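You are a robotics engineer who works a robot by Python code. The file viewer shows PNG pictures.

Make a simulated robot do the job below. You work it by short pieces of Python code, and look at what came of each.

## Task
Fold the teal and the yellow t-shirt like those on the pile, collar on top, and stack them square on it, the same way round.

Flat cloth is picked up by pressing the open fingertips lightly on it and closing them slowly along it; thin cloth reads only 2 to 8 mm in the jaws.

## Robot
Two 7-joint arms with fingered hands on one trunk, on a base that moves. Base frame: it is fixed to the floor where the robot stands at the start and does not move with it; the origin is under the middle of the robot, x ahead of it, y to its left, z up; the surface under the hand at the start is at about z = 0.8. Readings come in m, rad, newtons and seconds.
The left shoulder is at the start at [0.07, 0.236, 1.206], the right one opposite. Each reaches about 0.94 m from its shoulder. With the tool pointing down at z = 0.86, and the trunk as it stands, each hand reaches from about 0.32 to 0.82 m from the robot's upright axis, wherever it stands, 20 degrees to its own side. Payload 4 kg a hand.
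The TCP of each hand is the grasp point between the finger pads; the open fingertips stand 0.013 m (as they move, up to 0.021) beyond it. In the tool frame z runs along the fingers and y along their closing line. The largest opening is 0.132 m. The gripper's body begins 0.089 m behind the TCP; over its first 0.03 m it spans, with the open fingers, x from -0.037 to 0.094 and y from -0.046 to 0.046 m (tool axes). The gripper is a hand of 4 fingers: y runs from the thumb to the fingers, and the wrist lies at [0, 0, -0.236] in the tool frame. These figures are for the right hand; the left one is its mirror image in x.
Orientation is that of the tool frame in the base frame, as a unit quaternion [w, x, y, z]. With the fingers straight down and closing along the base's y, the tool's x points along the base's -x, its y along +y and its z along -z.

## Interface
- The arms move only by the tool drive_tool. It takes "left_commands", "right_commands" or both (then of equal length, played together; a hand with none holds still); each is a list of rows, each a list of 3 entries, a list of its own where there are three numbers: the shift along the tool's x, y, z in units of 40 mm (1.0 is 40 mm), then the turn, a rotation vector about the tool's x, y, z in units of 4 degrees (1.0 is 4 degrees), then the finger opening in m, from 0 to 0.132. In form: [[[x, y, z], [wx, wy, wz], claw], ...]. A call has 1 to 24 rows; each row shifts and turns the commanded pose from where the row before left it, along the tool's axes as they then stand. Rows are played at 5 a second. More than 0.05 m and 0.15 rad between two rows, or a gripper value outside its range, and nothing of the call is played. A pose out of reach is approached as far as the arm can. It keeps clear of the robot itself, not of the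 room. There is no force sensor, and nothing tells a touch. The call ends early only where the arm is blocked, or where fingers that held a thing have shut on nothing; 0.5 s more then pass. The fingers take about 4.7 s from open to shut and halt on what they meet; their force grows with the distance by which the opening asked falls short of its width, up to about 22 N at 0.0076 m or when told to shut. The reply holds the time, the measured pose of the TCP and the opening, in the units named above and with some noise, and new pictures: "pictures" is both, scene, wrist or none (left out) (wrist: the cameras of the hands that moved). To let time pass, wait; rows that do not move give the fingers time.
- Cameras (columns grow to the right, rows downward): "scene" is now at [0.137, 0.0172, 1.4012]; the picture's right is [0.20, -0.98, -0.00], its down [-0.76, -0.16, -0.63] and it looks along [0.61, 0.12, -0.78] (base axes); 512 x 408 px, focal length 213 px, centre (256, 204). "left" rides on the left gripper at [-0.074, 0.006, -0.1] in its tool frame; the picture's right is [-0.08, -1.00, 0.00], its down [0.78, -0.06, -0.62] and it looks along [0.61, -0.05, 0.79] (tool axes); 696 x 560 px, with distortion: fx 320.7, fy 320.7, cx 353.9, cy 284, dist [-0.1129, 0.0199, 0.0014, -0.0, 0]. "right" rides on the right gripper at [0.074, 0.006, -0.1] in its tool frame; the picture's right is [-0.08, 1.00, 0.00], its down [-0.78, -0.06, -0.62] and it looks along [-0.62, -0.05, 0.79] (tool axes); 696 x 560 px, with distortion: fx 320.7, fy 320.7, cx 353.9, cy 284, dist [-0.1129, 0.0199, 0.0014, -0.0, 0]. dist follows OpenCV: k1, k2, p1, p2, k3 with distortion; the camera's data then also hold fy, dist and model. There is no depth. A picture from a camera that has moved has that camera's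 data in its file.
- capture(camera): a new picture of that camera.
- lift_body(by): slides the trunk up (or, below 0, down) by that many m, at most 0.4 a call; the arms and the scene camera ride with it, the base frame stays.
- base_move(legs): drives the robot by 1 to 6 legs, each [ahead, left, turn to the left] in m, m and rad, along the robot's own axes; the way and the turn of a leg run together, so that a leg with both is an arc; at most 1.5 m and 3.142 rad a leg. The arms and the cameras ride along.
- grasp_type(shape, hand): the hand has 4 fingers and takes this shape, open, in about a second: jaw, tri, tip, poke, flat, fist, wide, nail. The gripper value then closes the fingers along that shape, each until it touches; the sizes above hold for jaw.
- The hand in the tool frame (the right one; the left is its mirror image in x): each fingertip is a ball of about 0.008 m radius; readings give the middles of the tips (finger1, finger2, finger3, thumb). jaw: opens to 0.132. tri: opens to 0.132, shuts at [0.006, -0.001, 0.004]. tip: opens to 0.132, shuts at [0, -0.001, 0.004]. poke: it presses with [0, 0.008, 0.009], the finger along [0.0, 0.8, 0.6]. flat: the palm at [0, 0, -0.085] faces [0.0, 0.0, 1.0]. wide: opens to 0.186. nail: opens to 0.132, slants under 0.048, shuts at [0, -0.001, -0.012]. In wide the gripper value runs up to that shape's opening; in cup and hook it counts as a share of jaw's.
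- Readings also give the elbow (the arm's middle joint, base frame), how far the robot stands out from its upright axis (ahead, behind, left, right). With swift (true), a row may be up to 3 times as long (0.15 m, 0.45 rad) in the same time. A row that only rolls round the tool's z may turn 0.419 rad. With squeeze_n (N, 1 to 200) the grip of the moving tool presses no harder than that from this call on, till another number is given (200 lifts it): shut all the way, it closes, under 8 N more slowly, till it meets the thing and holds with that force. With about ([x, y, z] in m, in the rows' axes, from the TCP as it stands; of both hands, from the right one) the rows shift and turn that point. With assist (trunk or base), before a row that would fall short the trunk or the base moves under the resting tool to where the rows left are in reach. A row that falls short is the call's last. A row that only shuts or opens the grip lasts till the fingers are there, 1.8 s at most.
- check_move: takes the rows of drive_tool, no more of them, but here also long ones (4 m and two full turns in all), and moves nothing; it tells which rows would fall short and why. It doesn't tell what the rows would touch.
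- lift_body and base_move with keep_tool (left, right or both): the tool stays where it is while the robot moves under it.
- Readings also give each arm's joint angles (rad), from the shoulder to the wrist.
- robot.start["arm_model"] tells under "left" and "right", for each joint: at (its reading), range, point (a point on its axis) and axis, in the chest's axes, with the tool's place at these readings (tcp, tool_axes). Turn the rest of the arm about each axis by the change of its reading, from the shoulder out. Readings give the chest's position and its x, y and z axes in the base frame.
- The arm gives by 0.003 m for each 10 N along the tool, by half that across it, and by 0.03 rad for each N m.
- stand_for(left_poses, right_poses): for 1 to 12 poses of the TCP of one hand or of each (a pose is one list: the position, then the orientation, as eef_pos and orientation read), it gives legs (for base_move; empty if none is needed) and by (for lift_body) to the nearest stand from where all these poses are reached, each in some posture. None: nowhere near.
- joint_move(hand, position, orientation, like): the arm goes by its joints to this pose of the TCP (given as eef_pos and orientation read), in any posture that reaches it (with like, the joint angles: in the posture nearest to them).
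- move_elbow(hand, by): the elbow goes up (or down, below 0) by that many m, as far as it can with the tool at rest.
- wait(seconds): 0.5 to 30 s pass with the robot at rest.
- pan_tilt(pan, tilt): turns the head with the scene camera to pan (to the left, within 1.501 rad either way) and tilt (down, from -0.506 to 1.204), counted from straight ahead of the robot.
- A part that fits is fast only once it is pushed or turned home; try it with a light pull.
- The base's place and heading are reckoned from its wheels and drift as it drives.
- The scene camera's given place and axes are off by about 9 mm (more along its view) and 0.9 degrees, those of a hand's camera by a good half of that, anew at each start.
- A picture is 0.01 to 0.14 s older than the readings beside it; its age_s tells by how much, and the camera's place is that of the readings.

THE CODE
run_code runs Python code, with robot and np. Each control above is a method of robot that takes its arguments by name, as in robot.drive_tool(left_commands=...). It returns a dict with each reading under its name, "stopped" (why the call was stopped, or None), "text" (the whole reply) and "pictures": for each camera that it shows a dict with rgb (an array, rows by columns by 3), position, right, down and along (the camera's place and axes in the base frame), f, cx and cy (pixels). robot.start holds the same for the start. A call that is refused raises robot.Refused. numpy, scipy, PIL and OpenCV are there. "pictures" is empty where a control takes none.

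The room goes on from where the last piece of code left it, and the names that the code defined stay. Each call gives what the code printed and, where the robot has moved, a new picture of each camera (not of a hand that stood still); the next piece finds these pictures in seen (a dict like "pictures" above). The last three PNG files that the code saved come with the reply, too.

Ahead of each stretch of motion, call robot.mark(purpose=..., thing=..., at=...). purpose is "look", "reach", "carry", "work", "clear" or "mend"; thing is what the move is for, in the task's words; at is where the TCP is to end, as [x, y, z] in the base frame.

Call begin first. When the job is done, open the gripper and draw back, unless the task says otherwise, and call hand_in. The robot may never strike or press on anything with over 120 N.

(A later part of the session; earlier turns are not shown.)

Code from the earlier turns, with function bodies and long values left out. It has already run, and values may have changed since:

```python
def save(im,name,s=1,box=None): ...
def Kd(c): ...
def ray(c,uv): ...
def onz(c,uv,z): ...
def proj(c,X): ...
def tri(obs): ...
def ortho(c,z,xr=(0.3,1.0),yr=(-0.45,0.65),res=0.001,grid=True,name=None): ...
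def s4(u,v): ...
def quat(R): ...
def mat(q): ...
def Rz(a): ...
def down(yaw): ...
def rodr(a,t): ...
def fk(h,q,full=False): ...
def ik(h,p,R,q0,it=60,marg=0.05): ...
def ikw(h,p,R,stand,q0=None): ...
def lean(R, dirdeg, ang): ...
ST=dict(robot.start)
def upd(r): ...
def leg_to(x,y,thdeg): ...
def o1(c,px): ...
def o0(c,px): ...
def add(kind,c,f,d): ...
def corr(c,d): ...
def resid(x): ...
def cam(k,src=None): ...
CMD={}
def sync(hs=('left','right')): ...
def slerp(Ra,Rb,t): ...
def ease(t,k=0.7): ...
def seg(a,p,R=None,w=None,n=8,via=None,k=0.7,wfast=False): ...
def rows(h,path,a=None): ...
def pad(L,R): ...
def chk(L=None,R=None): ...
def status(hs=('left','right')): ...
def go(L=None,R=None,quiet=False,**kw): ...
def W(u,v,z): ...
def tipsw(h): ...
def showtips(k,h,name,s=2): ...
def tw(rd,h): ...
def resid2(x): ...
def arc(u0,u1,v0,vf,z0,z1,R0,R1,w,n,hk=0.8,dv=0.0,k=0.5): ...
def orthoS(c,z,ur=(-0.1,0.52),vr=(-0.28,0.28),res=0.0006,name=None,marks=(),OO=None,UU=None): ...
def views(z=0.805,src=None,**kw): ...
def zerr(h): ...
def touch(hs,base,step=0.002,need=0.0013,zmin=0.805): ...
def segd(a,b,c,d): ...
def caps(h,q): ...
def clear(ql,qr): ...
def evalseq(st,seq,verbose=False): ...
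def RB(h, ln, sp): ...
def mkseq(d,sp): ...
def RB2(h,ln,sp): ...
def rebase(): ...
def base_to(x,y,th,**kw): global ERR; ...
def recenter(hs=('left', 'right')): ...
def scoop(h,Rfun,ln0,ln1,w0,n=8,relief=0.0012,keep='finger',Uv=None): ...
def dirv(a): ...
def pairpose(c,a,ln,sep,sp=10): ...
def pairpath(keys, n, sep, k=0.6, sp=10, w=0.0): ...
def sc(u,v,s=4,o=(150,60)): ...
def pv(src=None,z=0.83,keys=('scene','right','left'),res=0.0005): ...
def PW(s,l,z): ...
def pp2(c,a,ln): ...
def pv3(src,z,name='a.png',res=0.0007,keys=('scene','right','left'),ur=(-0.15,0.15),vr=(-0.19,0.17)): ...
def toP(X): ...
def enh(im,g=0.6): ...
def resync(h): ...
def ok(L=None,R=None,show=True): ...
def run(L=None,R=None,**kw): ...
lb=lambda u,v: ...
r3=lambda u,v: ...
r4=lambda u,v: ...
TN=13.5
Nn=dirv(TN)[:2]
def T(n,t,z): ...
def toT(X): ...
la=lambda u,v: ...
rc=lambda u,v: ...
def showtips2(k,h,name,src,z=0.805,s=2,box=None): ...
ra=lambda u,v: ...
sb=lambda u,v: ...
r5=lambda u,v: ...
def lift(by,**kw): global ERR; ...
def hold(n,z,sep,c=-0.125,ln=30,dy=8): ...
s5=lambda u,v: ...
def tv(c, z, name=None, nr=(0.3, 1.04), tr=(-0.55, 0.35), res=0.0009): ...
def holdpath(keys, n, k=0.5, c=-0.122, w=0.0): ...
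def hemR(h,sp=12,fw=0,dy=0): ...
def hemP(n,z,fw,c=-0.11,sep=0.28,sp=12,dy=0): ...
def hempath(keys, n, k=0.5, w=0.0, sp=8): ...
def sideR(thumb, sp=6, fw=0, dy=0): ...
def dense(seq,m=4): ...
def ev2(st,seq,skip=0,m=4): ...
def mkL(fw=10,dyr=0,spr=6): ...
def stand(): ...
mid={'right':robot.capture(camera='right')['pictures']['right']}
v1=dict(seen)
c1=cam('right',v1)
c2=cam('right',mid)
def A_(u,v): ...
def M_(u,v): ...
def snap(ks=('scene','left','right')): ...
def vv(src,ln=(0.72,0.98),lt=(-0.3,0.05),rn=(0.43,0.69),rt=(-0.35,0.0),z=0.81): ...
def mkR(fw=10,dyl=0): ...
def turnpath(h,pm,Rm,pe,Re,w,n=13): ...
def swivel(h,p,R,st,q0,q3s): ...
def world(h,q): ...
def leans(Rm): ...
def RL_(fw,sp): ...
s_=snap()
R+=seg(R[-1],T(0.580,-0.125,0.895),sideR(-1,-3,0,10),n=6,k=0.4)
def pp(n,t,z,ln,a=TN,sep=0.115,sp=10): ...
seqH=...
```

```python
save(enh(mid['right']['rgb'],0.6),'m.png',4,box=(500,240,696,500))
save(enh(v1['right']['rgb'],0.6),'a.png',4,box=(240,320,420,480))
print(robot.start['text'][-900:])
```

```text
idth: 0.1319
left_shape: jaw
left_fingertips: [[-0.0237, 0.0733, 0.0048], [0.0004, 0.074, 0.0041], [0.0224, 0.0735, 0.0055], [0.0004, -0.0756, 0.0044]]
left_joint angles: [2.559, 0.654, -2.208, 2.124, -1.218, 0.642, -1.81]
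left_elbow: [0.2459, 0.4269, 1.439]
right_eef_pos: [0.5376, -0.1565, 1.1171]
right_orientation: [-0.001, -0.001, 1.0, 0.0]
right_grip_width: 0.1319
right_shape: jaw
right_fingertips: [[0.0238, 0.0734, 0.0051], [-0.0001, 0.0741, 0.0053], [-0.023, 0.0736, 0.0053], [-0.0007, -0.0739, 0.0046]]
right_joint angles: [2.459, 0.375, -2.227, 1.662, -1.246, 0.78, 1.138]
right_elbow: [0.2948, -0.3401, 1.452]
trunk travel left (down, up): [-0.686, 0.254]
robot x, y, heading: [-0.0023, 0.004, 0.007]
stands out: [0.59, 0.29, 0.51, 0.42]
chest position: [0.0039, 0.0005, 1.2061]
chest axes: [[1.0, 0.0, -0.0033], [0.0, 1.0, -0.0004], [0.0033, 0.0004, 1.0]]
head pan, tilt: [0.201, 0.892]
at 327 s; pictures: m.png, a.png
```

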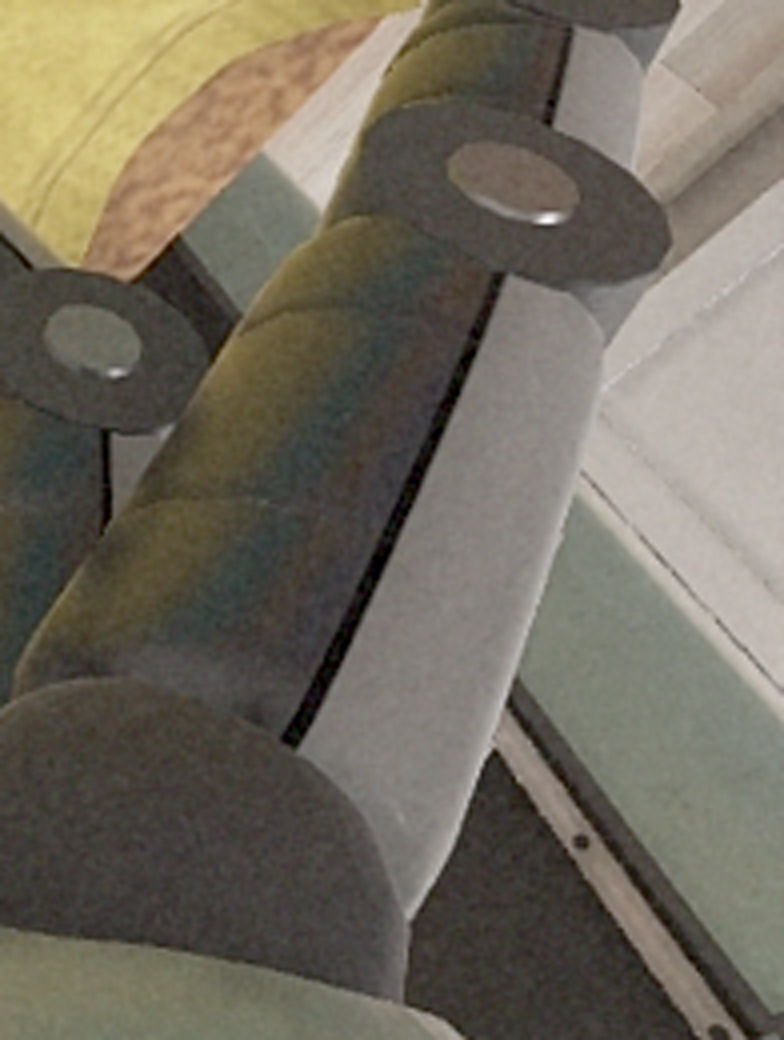

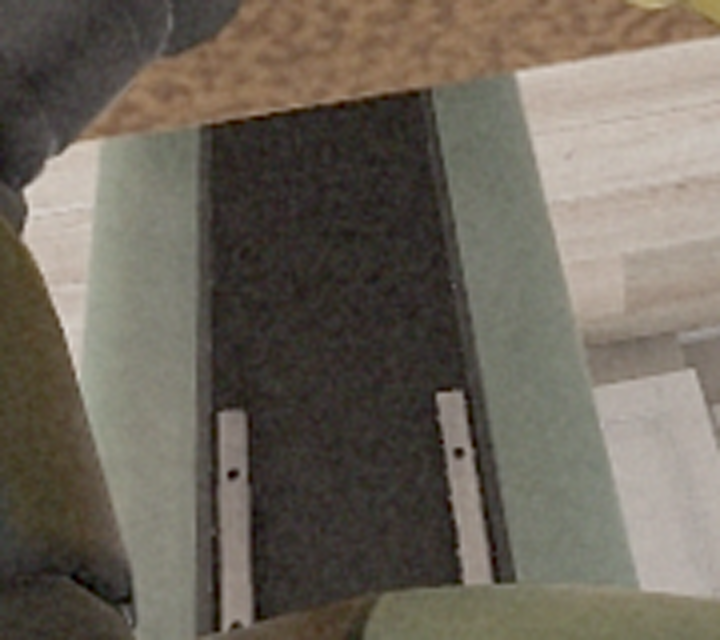

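```python
X,e_=tri([(c1,(240+459/4,320+452/4)),(c2,(500+581/4,240+842/4))]); print('rail hole',toT(X).round(3),e_)
for nb in (0.23,0.25,0.27):
  for tb,hd in ((-0.155,0),):
    for cz in (1.3457,1.30,1.25):
        p=T(nb,tb,0); st_=(p[0],p[1],TN+hd,cz)
        print(nb,tb,cz,[tuple(x) for x in np.array(evalseq(st_,dense(seqH,3)))[[3,6,9,12,15]].tolist()])
```

```text
rail hole [ 0.312 -0.086  0.869] [array([30.4, 37. ]), array([-50.4, -22.7])]
0.23 -0.155 1.3457 [(35, 37, 48), (0, 0, 60), (0, 0, 60), (0, 0, 60), (0, 0, 60)]
0.23 -0.155 1.3 [(13, 15, 28), (59, 60, -62), (213, 213, -88), (274, 277, -90), (297, 300, -86)]
0.23 -0.155 1.25 [(1, 2, 31), (0, 0, 60), (0, 0, 60), (1, 4, 57), (27, 31, 27)]
0.25 -0.155 1.3457 [(7, 10, 43), (0, 59, 21), (0, 210, 71), (0, 267, 77), (0, 287, 78)]
0.25 -0.155 1.3 [(0, 0, 49), (0, 0, 60), (0, 0, 60), (0, 0, 60), (7, 10, 51)]
0.25 -0.155 1.25 [(0, 0, 54), (0, 0, 60), (0, 0, 60), (12, 16, 45), (37, 41, 13)]
0.27 -0.155 1.3457 [(0, 0, 59), (0, 0, 60), (0, 0, 60), (0, 0, 60), (0, 0, 60)]
0.27 -0.155 1.3 [(0, 0, 60), (0, 0, 60), (0, 0, 60), (0, 0, 60), (15, 18, 41)]
0.27 -0.155 1.25 [(0, 0, 60), (0, 0, 60), (0, 0, 60), (22, 26, 33), (45, 50, -5)]
at 327 s; pictures: none, as the robot has not moved
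```

```python
o1,d1=ray(c1,(240+459/4,320+452/4)); o2,d2=ray(c2,(500+581/4,240+842/4))
s=np.linalg.solve(np.c_[d1[:2],-d2[:2]],(o2-o1)[:2]); X1=o1+s[0]*d1; X2=o2+s[1]*d2
print(toT(X1).round(3),toT(X2).round(3),'base was at n=0.204,t=-0.027')
```

```text
[ 0.145 -0.062  0.741] [ 0.145 -0.062  0.862] base was at n=0.204,t=-0.027
at 327 s; pictures: none, as the robot has not moved
```

```python
for nb,tb,hd in ((0.27,-0.12,-3),(0.275,-0.125,-2)):
    p=T(nb,tb,0); print([tuple(x) for x in np.array(evalseq((p[0],p[1],TN+hd,1.3457),dense(seqH,3)))[[3,6,9,12,15]].tolist()])
p=T(0.278,-0.125,0)
robot.mark(purpose="reach",thing="yellow t-shirt hem",at=T(0.86,-0.21,0.88).tolist())
base_to(p[0],p[1],TN-2,keep_tool='both')
status(); print(ST['left_elbow'],ST['right_elbow'],toT(np.array(ST['chest position'])))
d=pairpose(T(0.858,-0.153,0.885),TN,10,0.12,10)
L=seg('left',d['left'][0],d['left'][1],w=0.036,n=16)
R=seg('right',d['right'][0],d['right'][1],w=0.036,n=16,via=[T(0.70,-0.22,0.90)],k=0.4)
print(ok(L,R),evalseq(stand(),[(l[:2],r[:2]) for l,r in list(zip(L,R))[::3]]))
```

```text
[(0, 0, 58), (0, 0, 60), (0, 0, 60), (0, 0, 60), (0, 0, 60)]
[(0, 0, 60), (0, 0, 60), (0, 0, 60), (0, 0, 60), (0, 0, 60)]
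[0.3013, -0.0573, 0.188] [0.3054, -0.0544, 1.3451]
left p [0.8706, 0.1058, 0.8957] err mm [ 0.6  1.1 -0.1] rot [0. 0. 0.] w 0.0331 q [ 1.66  0.44 -2.33  1.55 -0.35  0.15 -0.32]
    tips [[-0.0232, 0.1017, -0.0102], [-0.0003, 0.0247, 0.0054], [0.0237, 0.1034, -0.012], [-0.0002, -0.0263, 0.0041]]
right p [0.5921, 0.0087, 0.895] err mm [-0.1 -0.4  0.2] rot [0. 0. 0.] w 0.0407 q [ 1.46  0.02 -1.95  2.04 -1.32 -0.25  1.8 ]
    tips [[0.0229, 0.1033, -0.0118], [-0.0005, 0.0285, 0.0053], [-0.023, 0.1023, -0.0105], [0.0, -0.0307, 0.0026]]
[0.6211, 0.3729, 1.3529] [0.7489, -0.1889, 1.295] [ 0.284 -0.124  1.345]
True [(0, 0, 168), (0, 0, 163), (0, 0, 129), (0, 0, 97), (0, 0, 73), (0, 0, 65)]
at 331 s; pictures: scene, right, left
```

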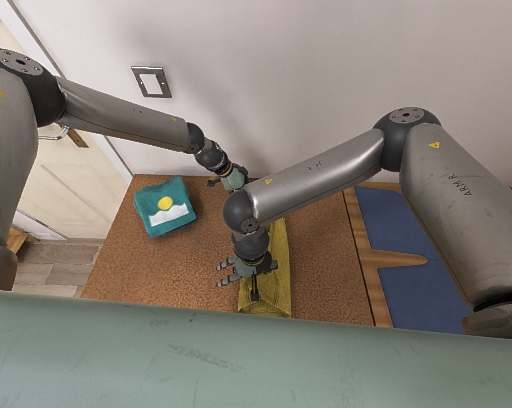

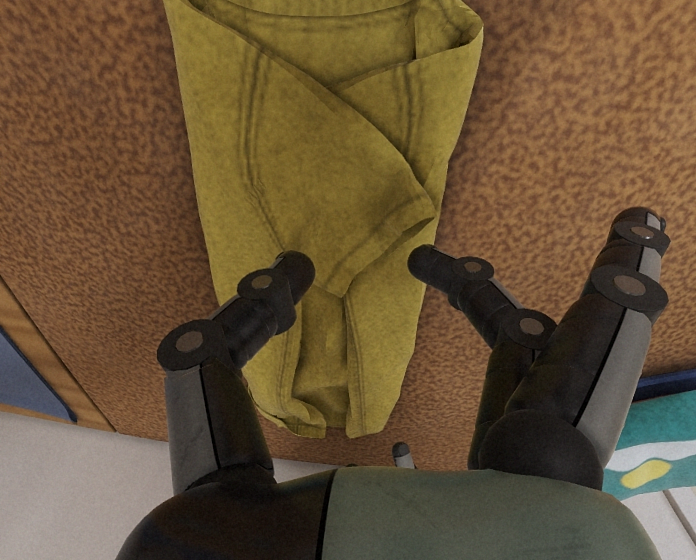

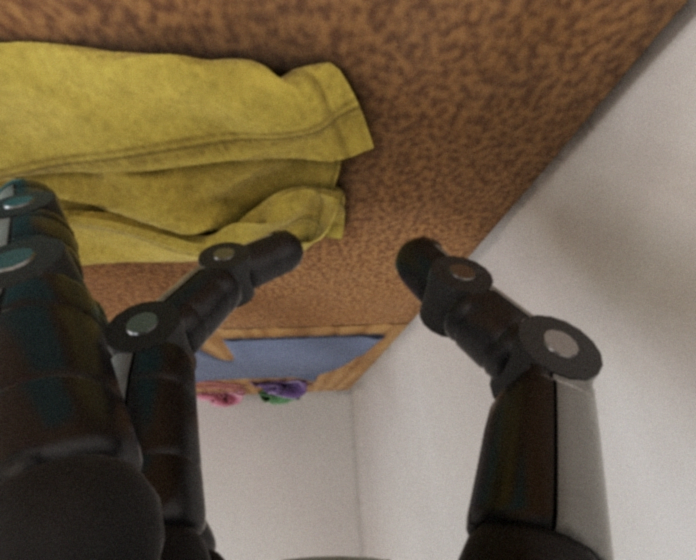

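```python
run(L,R)
s_=snap(); v2=s_
vv(s_,ln=(0.72,0.98),lt=(-0.3,0.0),rn=(0.72,0.98),rt=(-0.3,0.0))
```

```text
left p [0.8577, 0.1105, 0.8871] err mm [1.7 0.6 0.1] rot [-0.  -0.   0.2] w 0.0346 q [ 1.6   0.17 -2.2   1.18 -0.9   0.48 -0.4 ]
    tips [[-0.0232, 0.1017, -0.0102], [-0.0002, 0.026, 0.0052], [0.0237, 0.1034, -0.012], [0.0002, -0.0265, 0.0045]]
right p [0.8843, -0.008, 0.8831] err mm [ 0.3 -1.2  0.1] rot [ 0.2  0.  -0. ] w 0.0372 q [ 1.59  0.15 -2.22  1.12 -0.91  0.52 -0.52]
    tips [[0.0234, 0.103, -0.0136], [-0.0001, 0.0263, 0.0048], [-0.0222, 0.1006, -0.0113], [0.0004, -0.0278, 0.0026]]
at 335 s; pictures: scene, right, left, b.png, a.png
```

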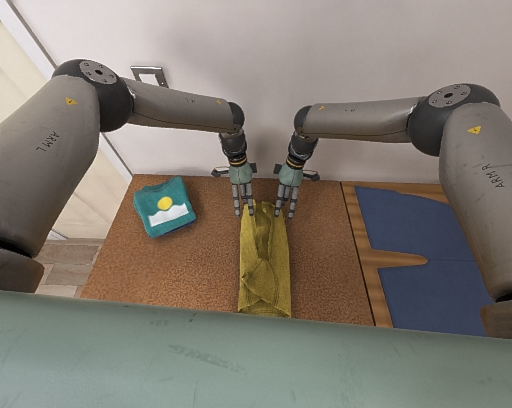

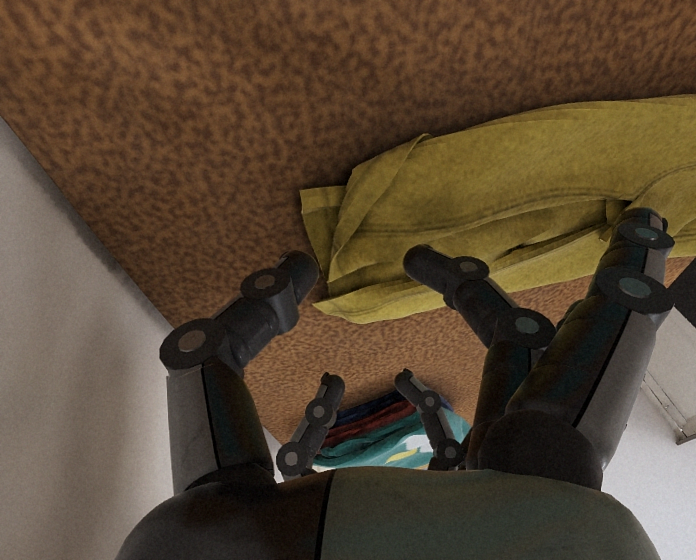

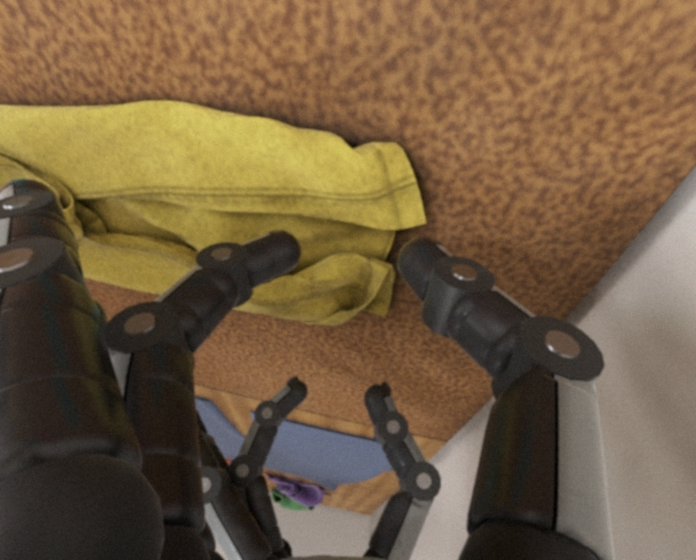

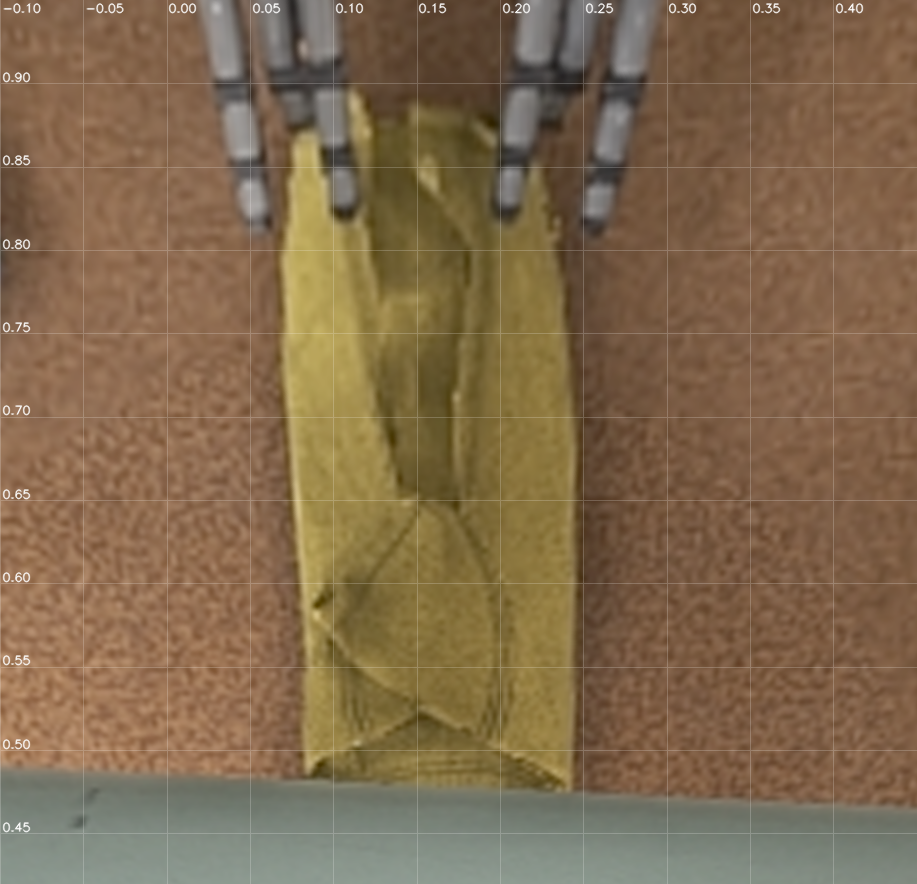

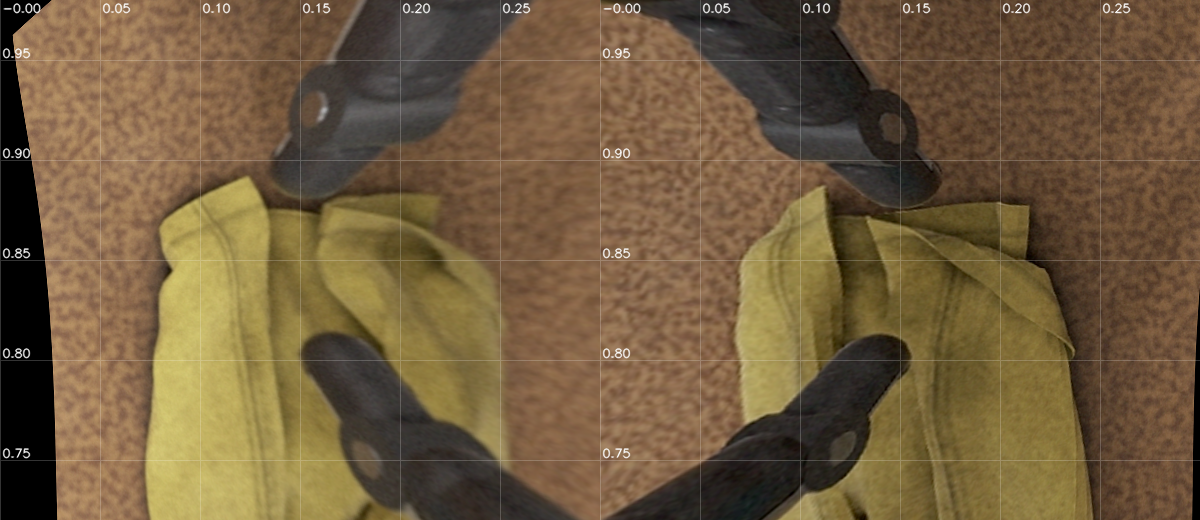

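```python
cl,cr=cam('left',v2),cam('right',v2)
save(enh(v2['left']['rgb'],0.9),'a.png',4,box=(230,90,470,340)); save(enh(v2['right']['rgb'],0.65),'b.png',4,box=(270,100,510,340))
for nm,p1,p2 in [('left panel corner',(426,222),(312,304)),('bottom right corner',(388,316),(299,190)),('right panel tip',(392,264),(329,283))]:
    X,e_=tri([(cl,p1),(cr,p2)]); print(nm,toT(X).round(4),e_)
```

```text
left panel corner [ 0.889 -0.119  0.817] [array([-4.2, -1. ]), array([-3. ,  0.9])]
bottom right corner [ 0.881 -0.215  0.812] [array([-4.5, -1.1]), array([-6.4,  1.5])]
right panel tip [ 0.874 -0.148  0.825] [array([-5.8, -1.1]), array([-5. ,  1.2])]
at 335 s; pictures: a.png, b.png
```

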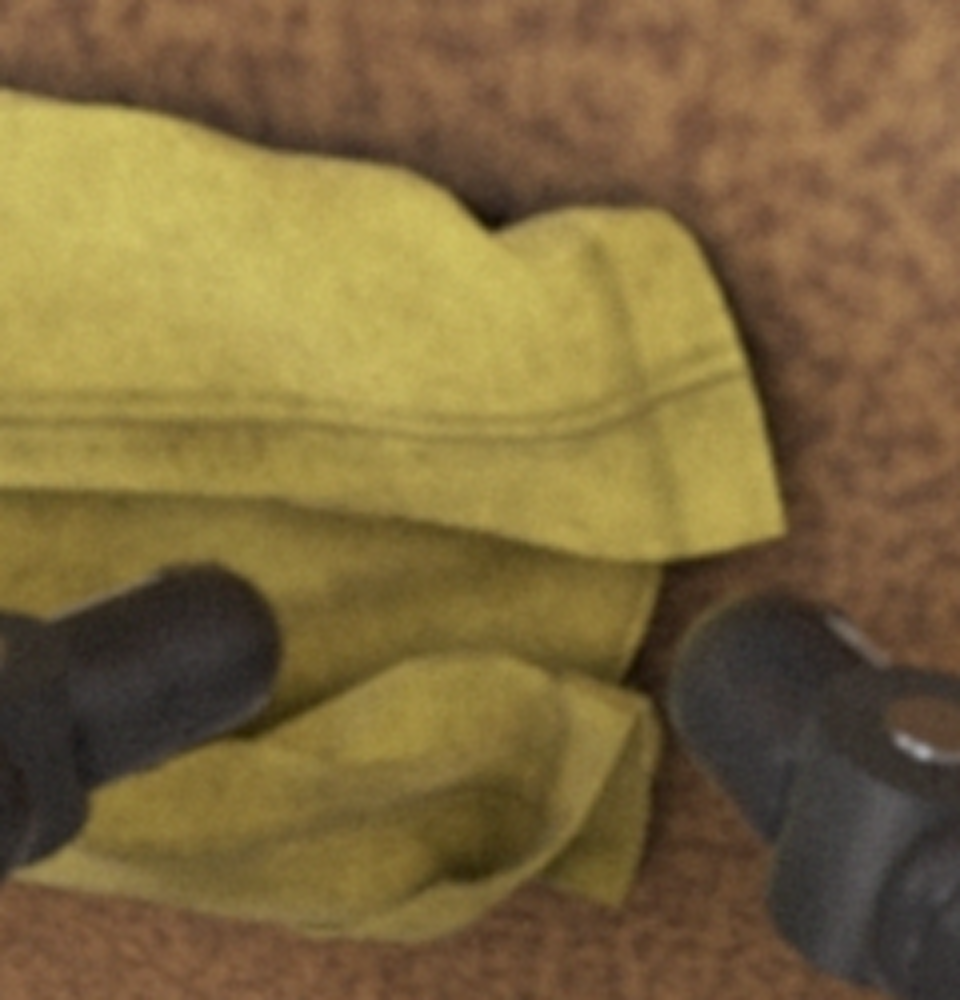

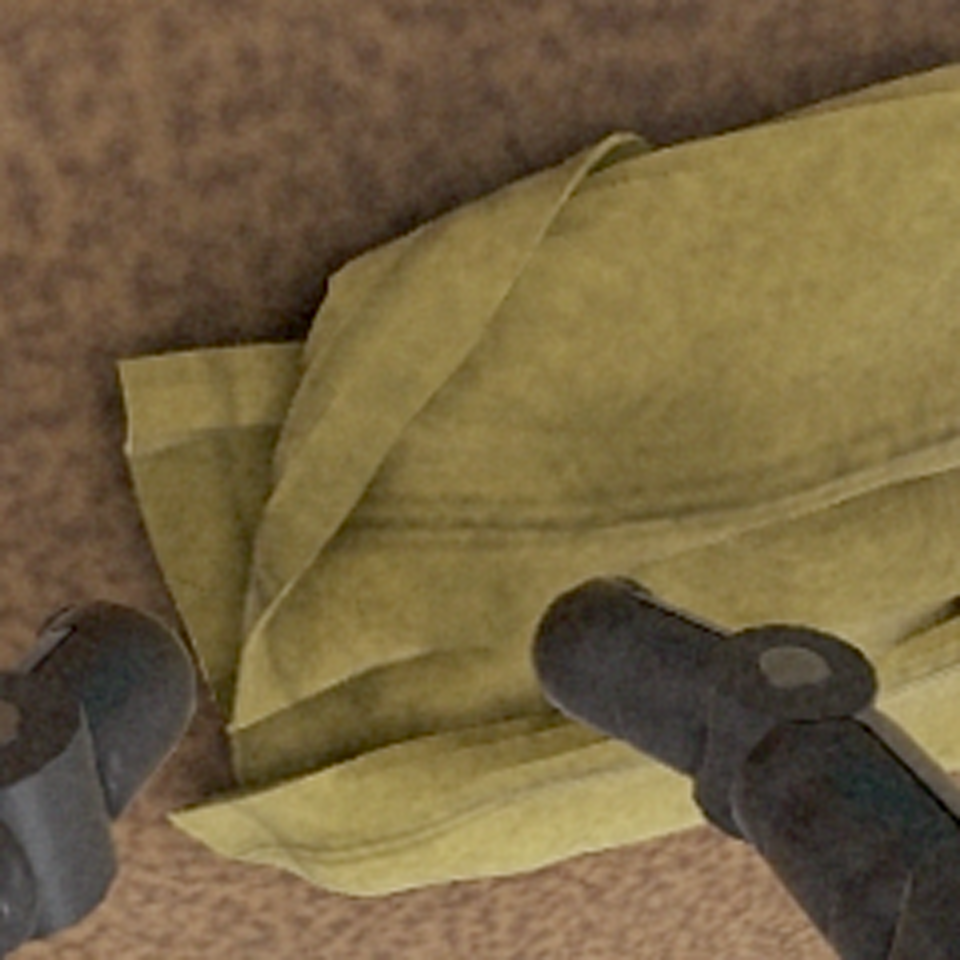

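```python
def RH(h,ln,sp=13,a=TN):
    s_=1 if h=='left' else -1
    return lean(lean(down(a+90),a-90*s_,sp),a+180,ln)
robot.mark(purpose="reach",thing="yellow t-shirt hem",at=T(0.858,-0.095,0.826).tolist())
L=seg('left',T(0.860,-0.094,0.833),RH('left',13),w=0.040,n=7); R=seg('right',T(0.856,-0.202,0.828),RH('right',13),w=0.042,n=7)
run(L,R,quiet=True)
recenter()
touch(('left','right'),{'left':0,'right':0},step=0.002,need=0.0018)
status()
for h in ('left','right'): print(h,[toT(x).round(4).tolist() for x in tw(ST,h)])
```

```text
{'left': (np.float64(0.8311), np.float64(0.1)), 'right': (np.float64(0.8268), np.float64(-0.5))}
{'left': (np.float64(0.8291), np.float64(-0.2)), 'right': (np.float64(0.8248), np.float64(0.0))}
{'left': (np.float64(0.8271), np.float64(0.0)), 'right': (np.float64(0.8228), np.float64(-0.4))}
{'left': (np.float64(0.8251), np.float64(0.2)), 'right': (np.float64(0.8208), np.float64(0.0))}
{'left': (np.float64(0.8231), np.float64(1.2)), 'right': (np.float64(0.8188), np.float64(0.8))}
{'left': (np.float64(0.8211), np.float64(3.1)), 'right': (np.float64(0.8168), np.float64(2.4))}
left p [0.8603, 0.11, 0.8242] err mm [0.4 0.1 3.1] rot [ 0.1 -0.6  0.1] w 0.0384 q [ 1.44  0.1  -2.25  0.94 -0.82  0.57 -0.49]
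    tips [[-0.0232, 0.1017, -0.0102], [-0.0003, 0.0277, 0.0059], [0.0237, 0.1034, -0.012], [0.0002, -0.0274, 0.0034]]
right p [0.88, 0.0041, 0.8192] err mm [0.5 0.7 2.4] rot [ 0.4 -0.4  0.1] w 0.0403 q [ 1.42  0.05 -2.28  0.86 -0.84  0.63 -0.59]
    tips [[0.0234, 0.103, -0.0136], [0.0003, 0.0293, 0.0057], [-0.0222, 0.1006, -0.0113], [-0.0004, -0.0291, 0.0037]]
left [[0.7638, -0.0692, 0.8507], [0.8339, -0.095, 0.8245], [0.7649, -0.1145, 0.8631], [0.8883, -0.0948, 0.8151]]
right [[0.7579, -0.2277, 0.8491], [0.8268, -0.2005, 0.82], [0.7618, -0.1828, 0.8566], [0.8843, -0.2001, 0.8095]]
at 342 s; pictures: scene, right, left
```

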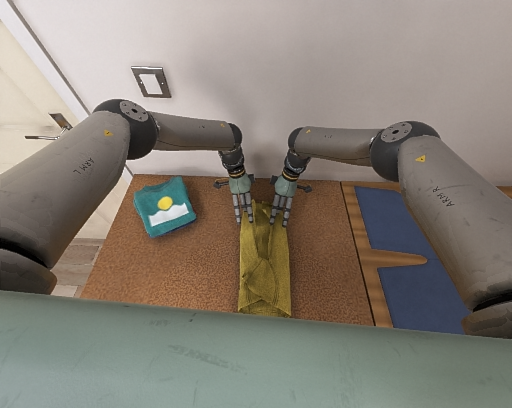

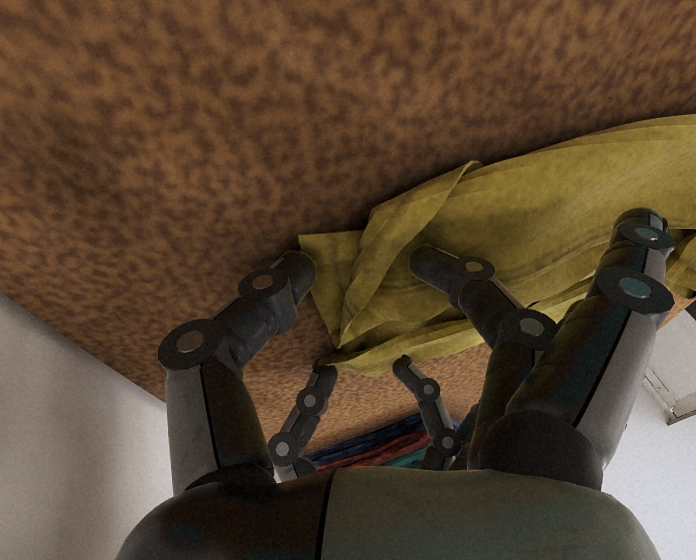

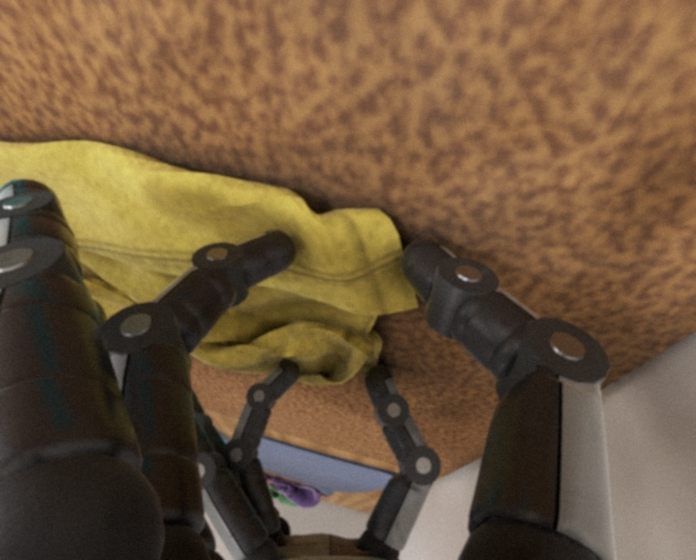

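```python
robot.mark(purpose="work",thing="yellow t-shirt hem",at=T(0.845,-0.095,0.822).tolist())
Un=np.r_[-Nn,0]
L=scoop('left',lambda a:RH('left',a),13,16,0.040,n=9,relief=0.0015,Uv=Un)
R=scoop('right',lambda a:RH('right',a),13,16,0.042,n=9,relief=0.001,Uv=Un)
L+= [L[-1]]*3; R+=[R[-1]]*3
run(L,R); print(toT(CMD['left'][0]),toT(CMD['right'][0]))
```

```text
left p [0.846, 0.1071, 0.8194] err mm [1.2 0.8 0.9] rot [ 0.  -0.2  0.2] w 0.0091 q [ 1.43  0.1  -2.26  0.92 -0.84  0.62 -0.49]
    tips [[-0.0234, 0.078, 0.0033], [-0.0002, 0.0061, 0.0025], [0.0231, 0.0774, 0.0047], [-0.0002, -0.0109, 0.002]]
right p [0.8642, 0.0001, 0.8143] err mm [0.5 0.5 0.8] rot [ 0.  -0.1  0.2] w 0.0072 q [ 1.41  0.03 -2.29  0.84 -0.86  0.67 -0.59]
    tips [[0.0237, 0.0778, 0.0039], [-0.0008, 0.0082, 0.0026], [-0.0223, 0.0787, 0.004], [0.0, -0.0086, 0.002]]
[ 0.846 -0.094  0.818] [ 0.84  -0.202  0.813]
at 345 s; pictures: scene, right, left
```

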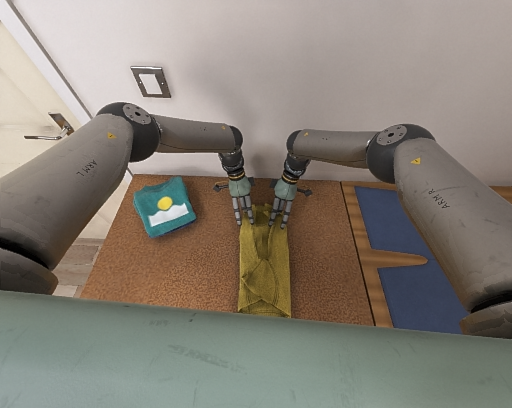

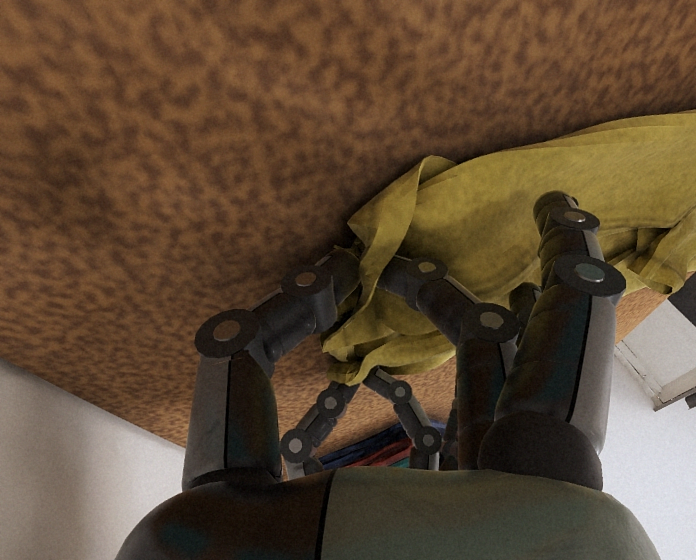

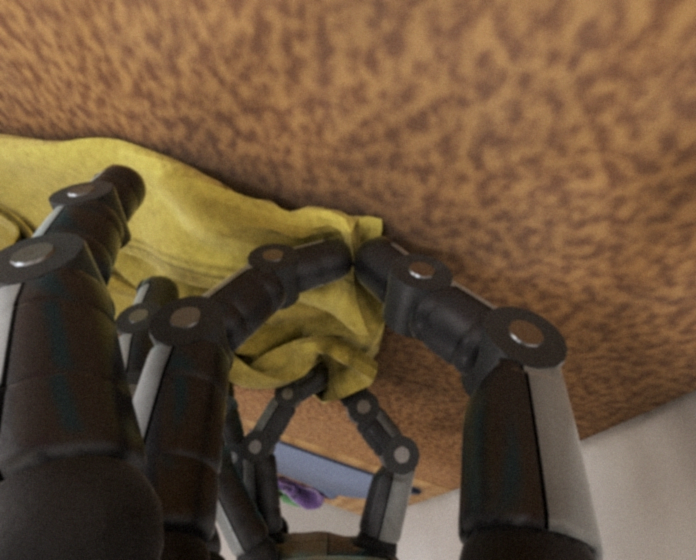

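```python
def bez2(keys,n,k=0.6,w=0.0,sp=13):
    # rows [n,t,z,ln,sep,dn]
    Lp,Rp=[],[]
    for i in range(1,n+1):
        t=ease(i/n,k); pts=[np.array(q,float) for q in keys]
        while len(pts)>1: pts=[(1-t)*x+t*y for x,y in zip(pts[:-1],pts[1:])]
        q=pts[0]
        Lp.append((T(q[0]+q[5],q[1]+q[4]/2,q[2]+0.0025),RH('left',q[3],sp),w)); Rp.append((T(q[0]-q[5],q[1]-q[4]/2,q[2]-0.0025),RH('right',q[3],sp),w))
    return Lp,Rp
L,R=bez2([[0.843,-0.148,0.8155,16,0.108,0.003],[0.825,-0.149,0.90,12,0.108,0.003],[0.72,-0.155,0.99,4,0.11,0.002],[0.61,-0.160,0.94,-2,0.111,0],[0.575,-0.162,0.865,-4,0.112,-0.001]],22)
robot.mark(purpose="work",thing="yellow t-shirt hem",at=L[-1][0].tolist())
run(L,R)
s_=snap(); vv(s_,ln=(0.44,0.74),lt=(-0.3,0.0),rn=(0.44,0.74),rt=(-0.3,0.0),z=0.815)
```

```text
left p [0.5816, 0.0303, 0.8665] err mm [-1.3 -0.6 -1. ] rot [ 0.2  0.3 -0.1] w 0.0061 q [ 1.46  0.34 -2.17  2.26 -0.88 -0.6   0.18]
    tips [[-0.0227, 0.078, 0.0043], [0.0, 0.0071, 0.0032], [0.0226, 0.0768, 0.004], [0.0007, -0.0107, 0.0041]]
right p [0.6112, -0.0774, 0.862] err mm [ 0.2  0.1 -0.5] rot [ 0.3  0.2 -0.1] w 0.0065 q [ 1.45  0.55 -2.2   2.28 -0.8  -0.57 -0.14]
    tips [[0.0232, 0.0761, 0.0034], [-0.0008, 0.0082, 0.0026], [-0.0235, 0.0769, 0.0042], [0.0003, -0.0103, 0.0015]]
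at 350 s; pictures: scene, right, left, b.png, a.png
```

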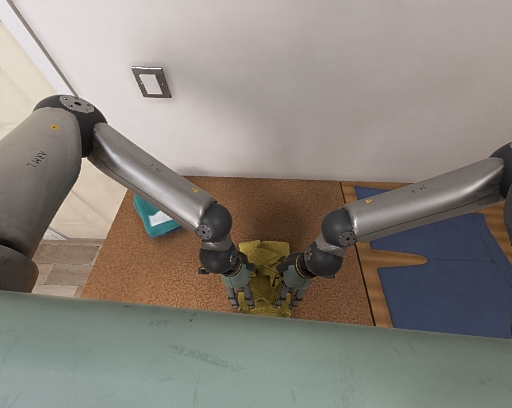

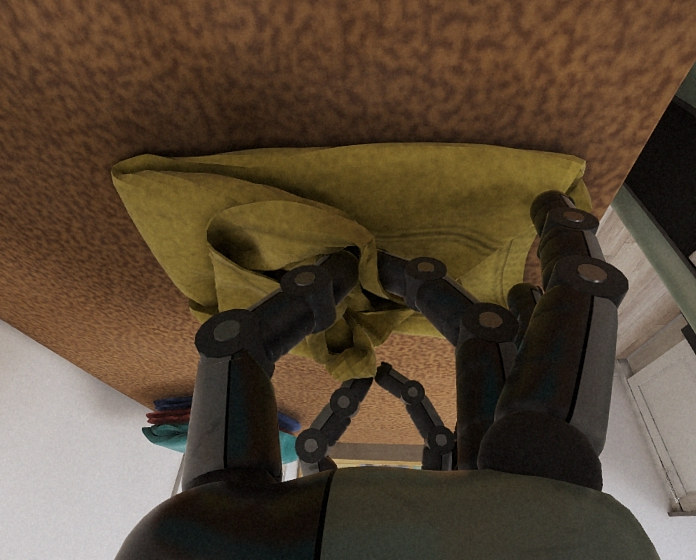

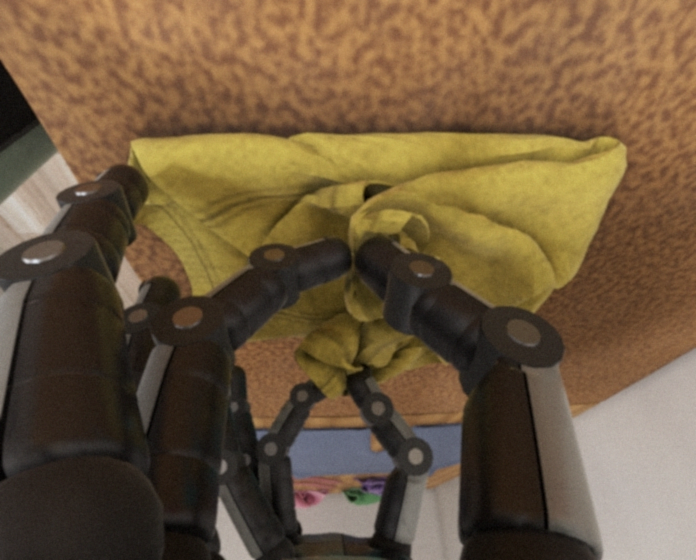

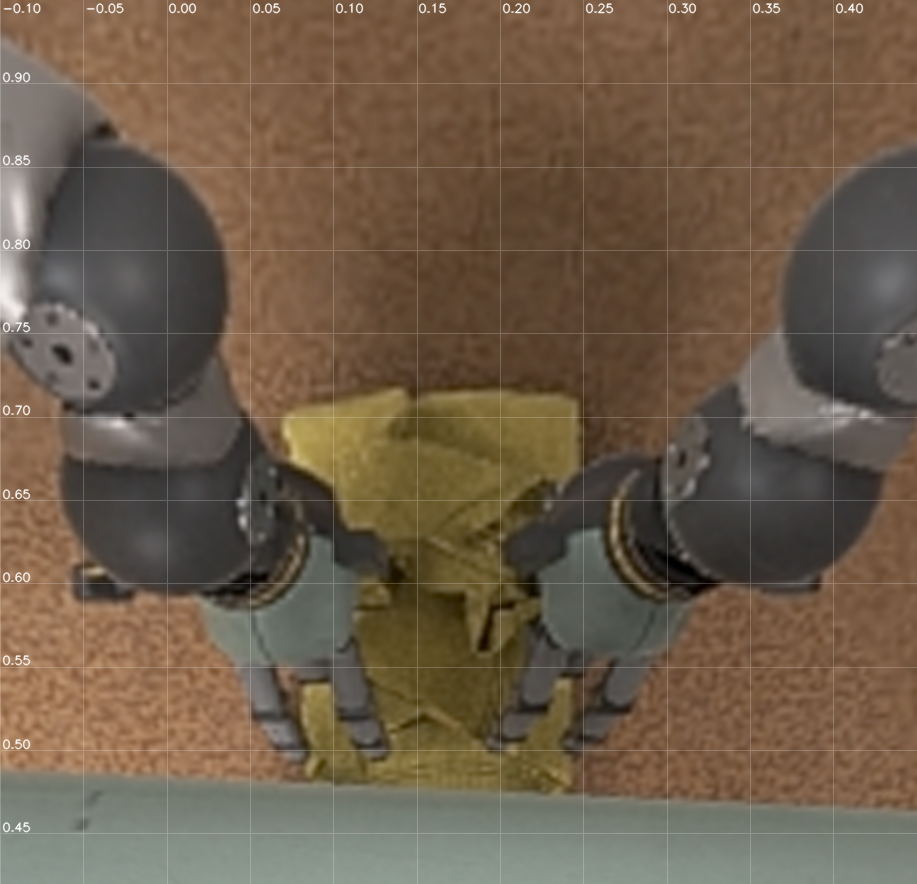

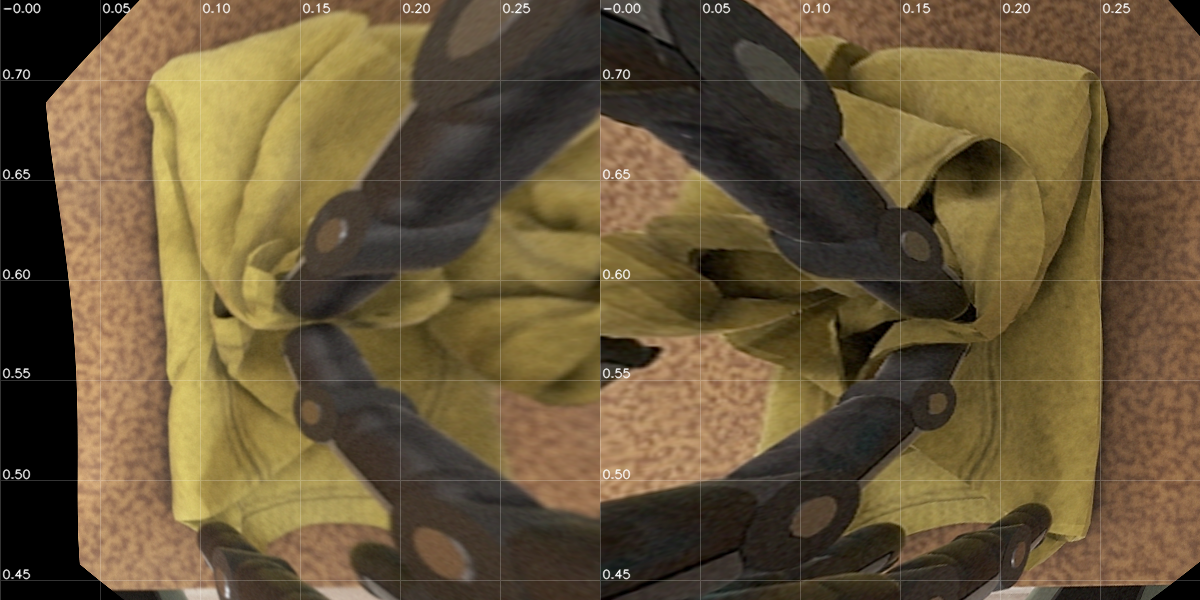

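```python
v3=dict(seen)
save(enh(seen['right']['rgb'],0.65),'a.png',3,box=(90,120,480,420)); save(enh(seen['left']['rgb'],0.9),'m.png',3,box=(250,110,640,420))
save(enh(seen['scene']['rgb'],0.75),'s.png',10,box=(220,230,310,320))
```

```text
at 350 s; pictures: a.png, m.png, s.png
```

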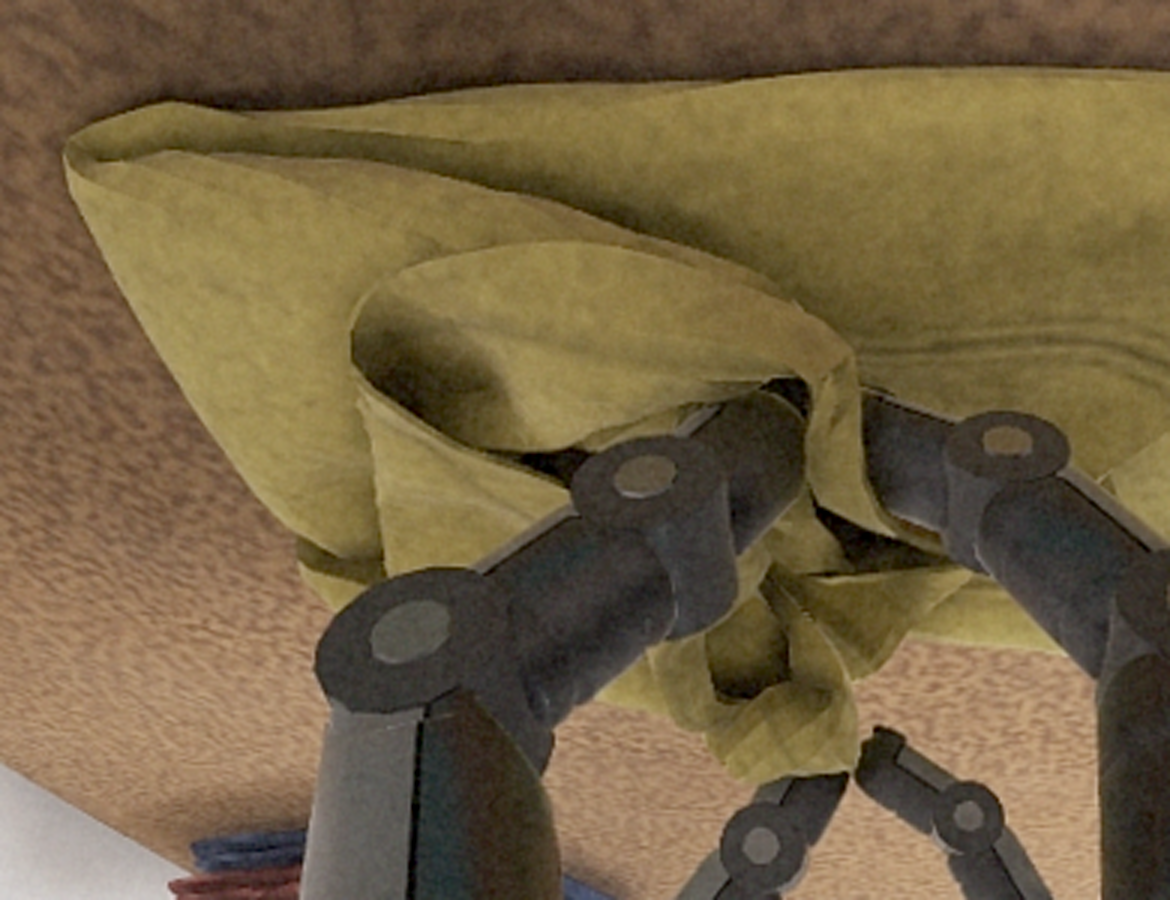

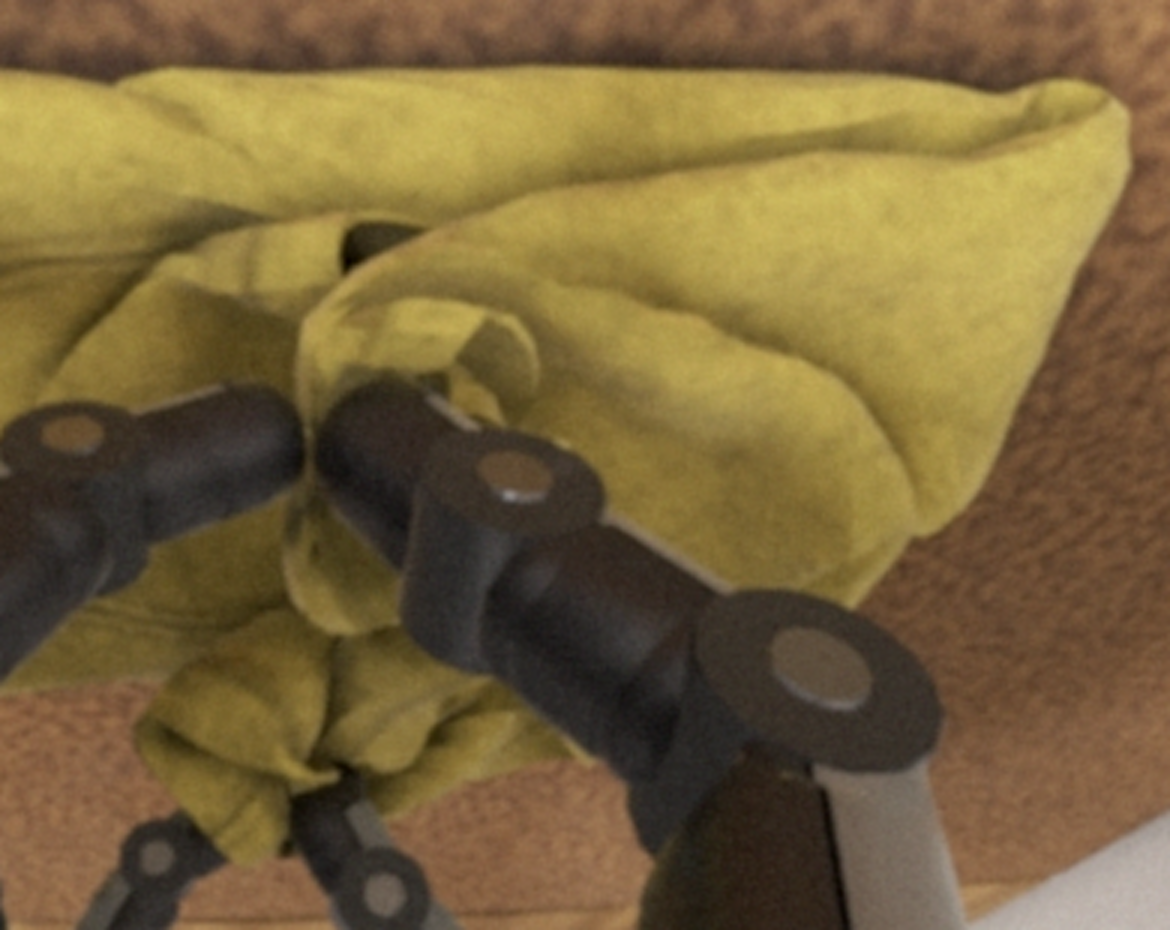

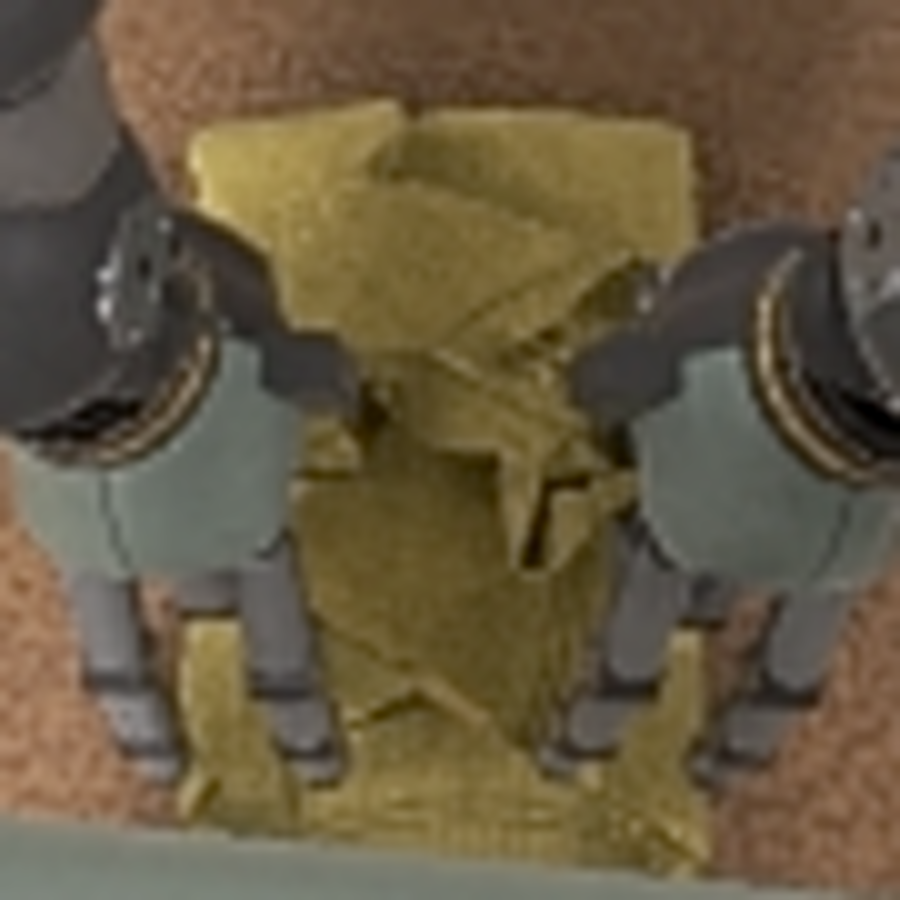

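```python
L,R=bez2([[0.575,-0.162,0.865,-4,0.112,-0.001],[0.545,-0.162,0.862,-5,0.114,0],[0.532,-0.162,0.848,-6,0.116,0.002]],8)
run(L,R)
s_=snap(); vv(s_,ln=(0.44,0.74),lt=(-0.3,0.0),rn=(0.44,0.74),rt=(-0.3,0.0),z=0.815)
```

```text
left p [0.542, 0.0231, 0.8494] err mm [-1.5 -0.4 -1.1] rot [ 0.1  0.1 -0.1] w 0.0061 q [ 1.37  0.28 -2.22  2.29 -0.9  -0.78  0.26]
    tips [[-0.0227, 0.078, 0.0043], [0.0, 0.0071, 0.0032], [0.0226, 0.0768, 0.004], [0.0007, -0.0107, 0.0041]]
right p [0.5668, -0.0903, 0.8451] err mm [ 0.1 -0.1 -0.4] rot [ 0.  -0.2 -0.1] w 0.0065 q [ 1.3   0.56 -2.2   2.34 -0.82 -0.79 -0.14]
    tips [[0.0232, 0.0761, 0.0034], [-0.0008, 0.0082, 0.0026], [-0.0235, 0.0769, 0.0042], [0.0003, -0.0103, 0.0015]]
at 352 s; pictures: scene, right, left, b.png, a.png
```

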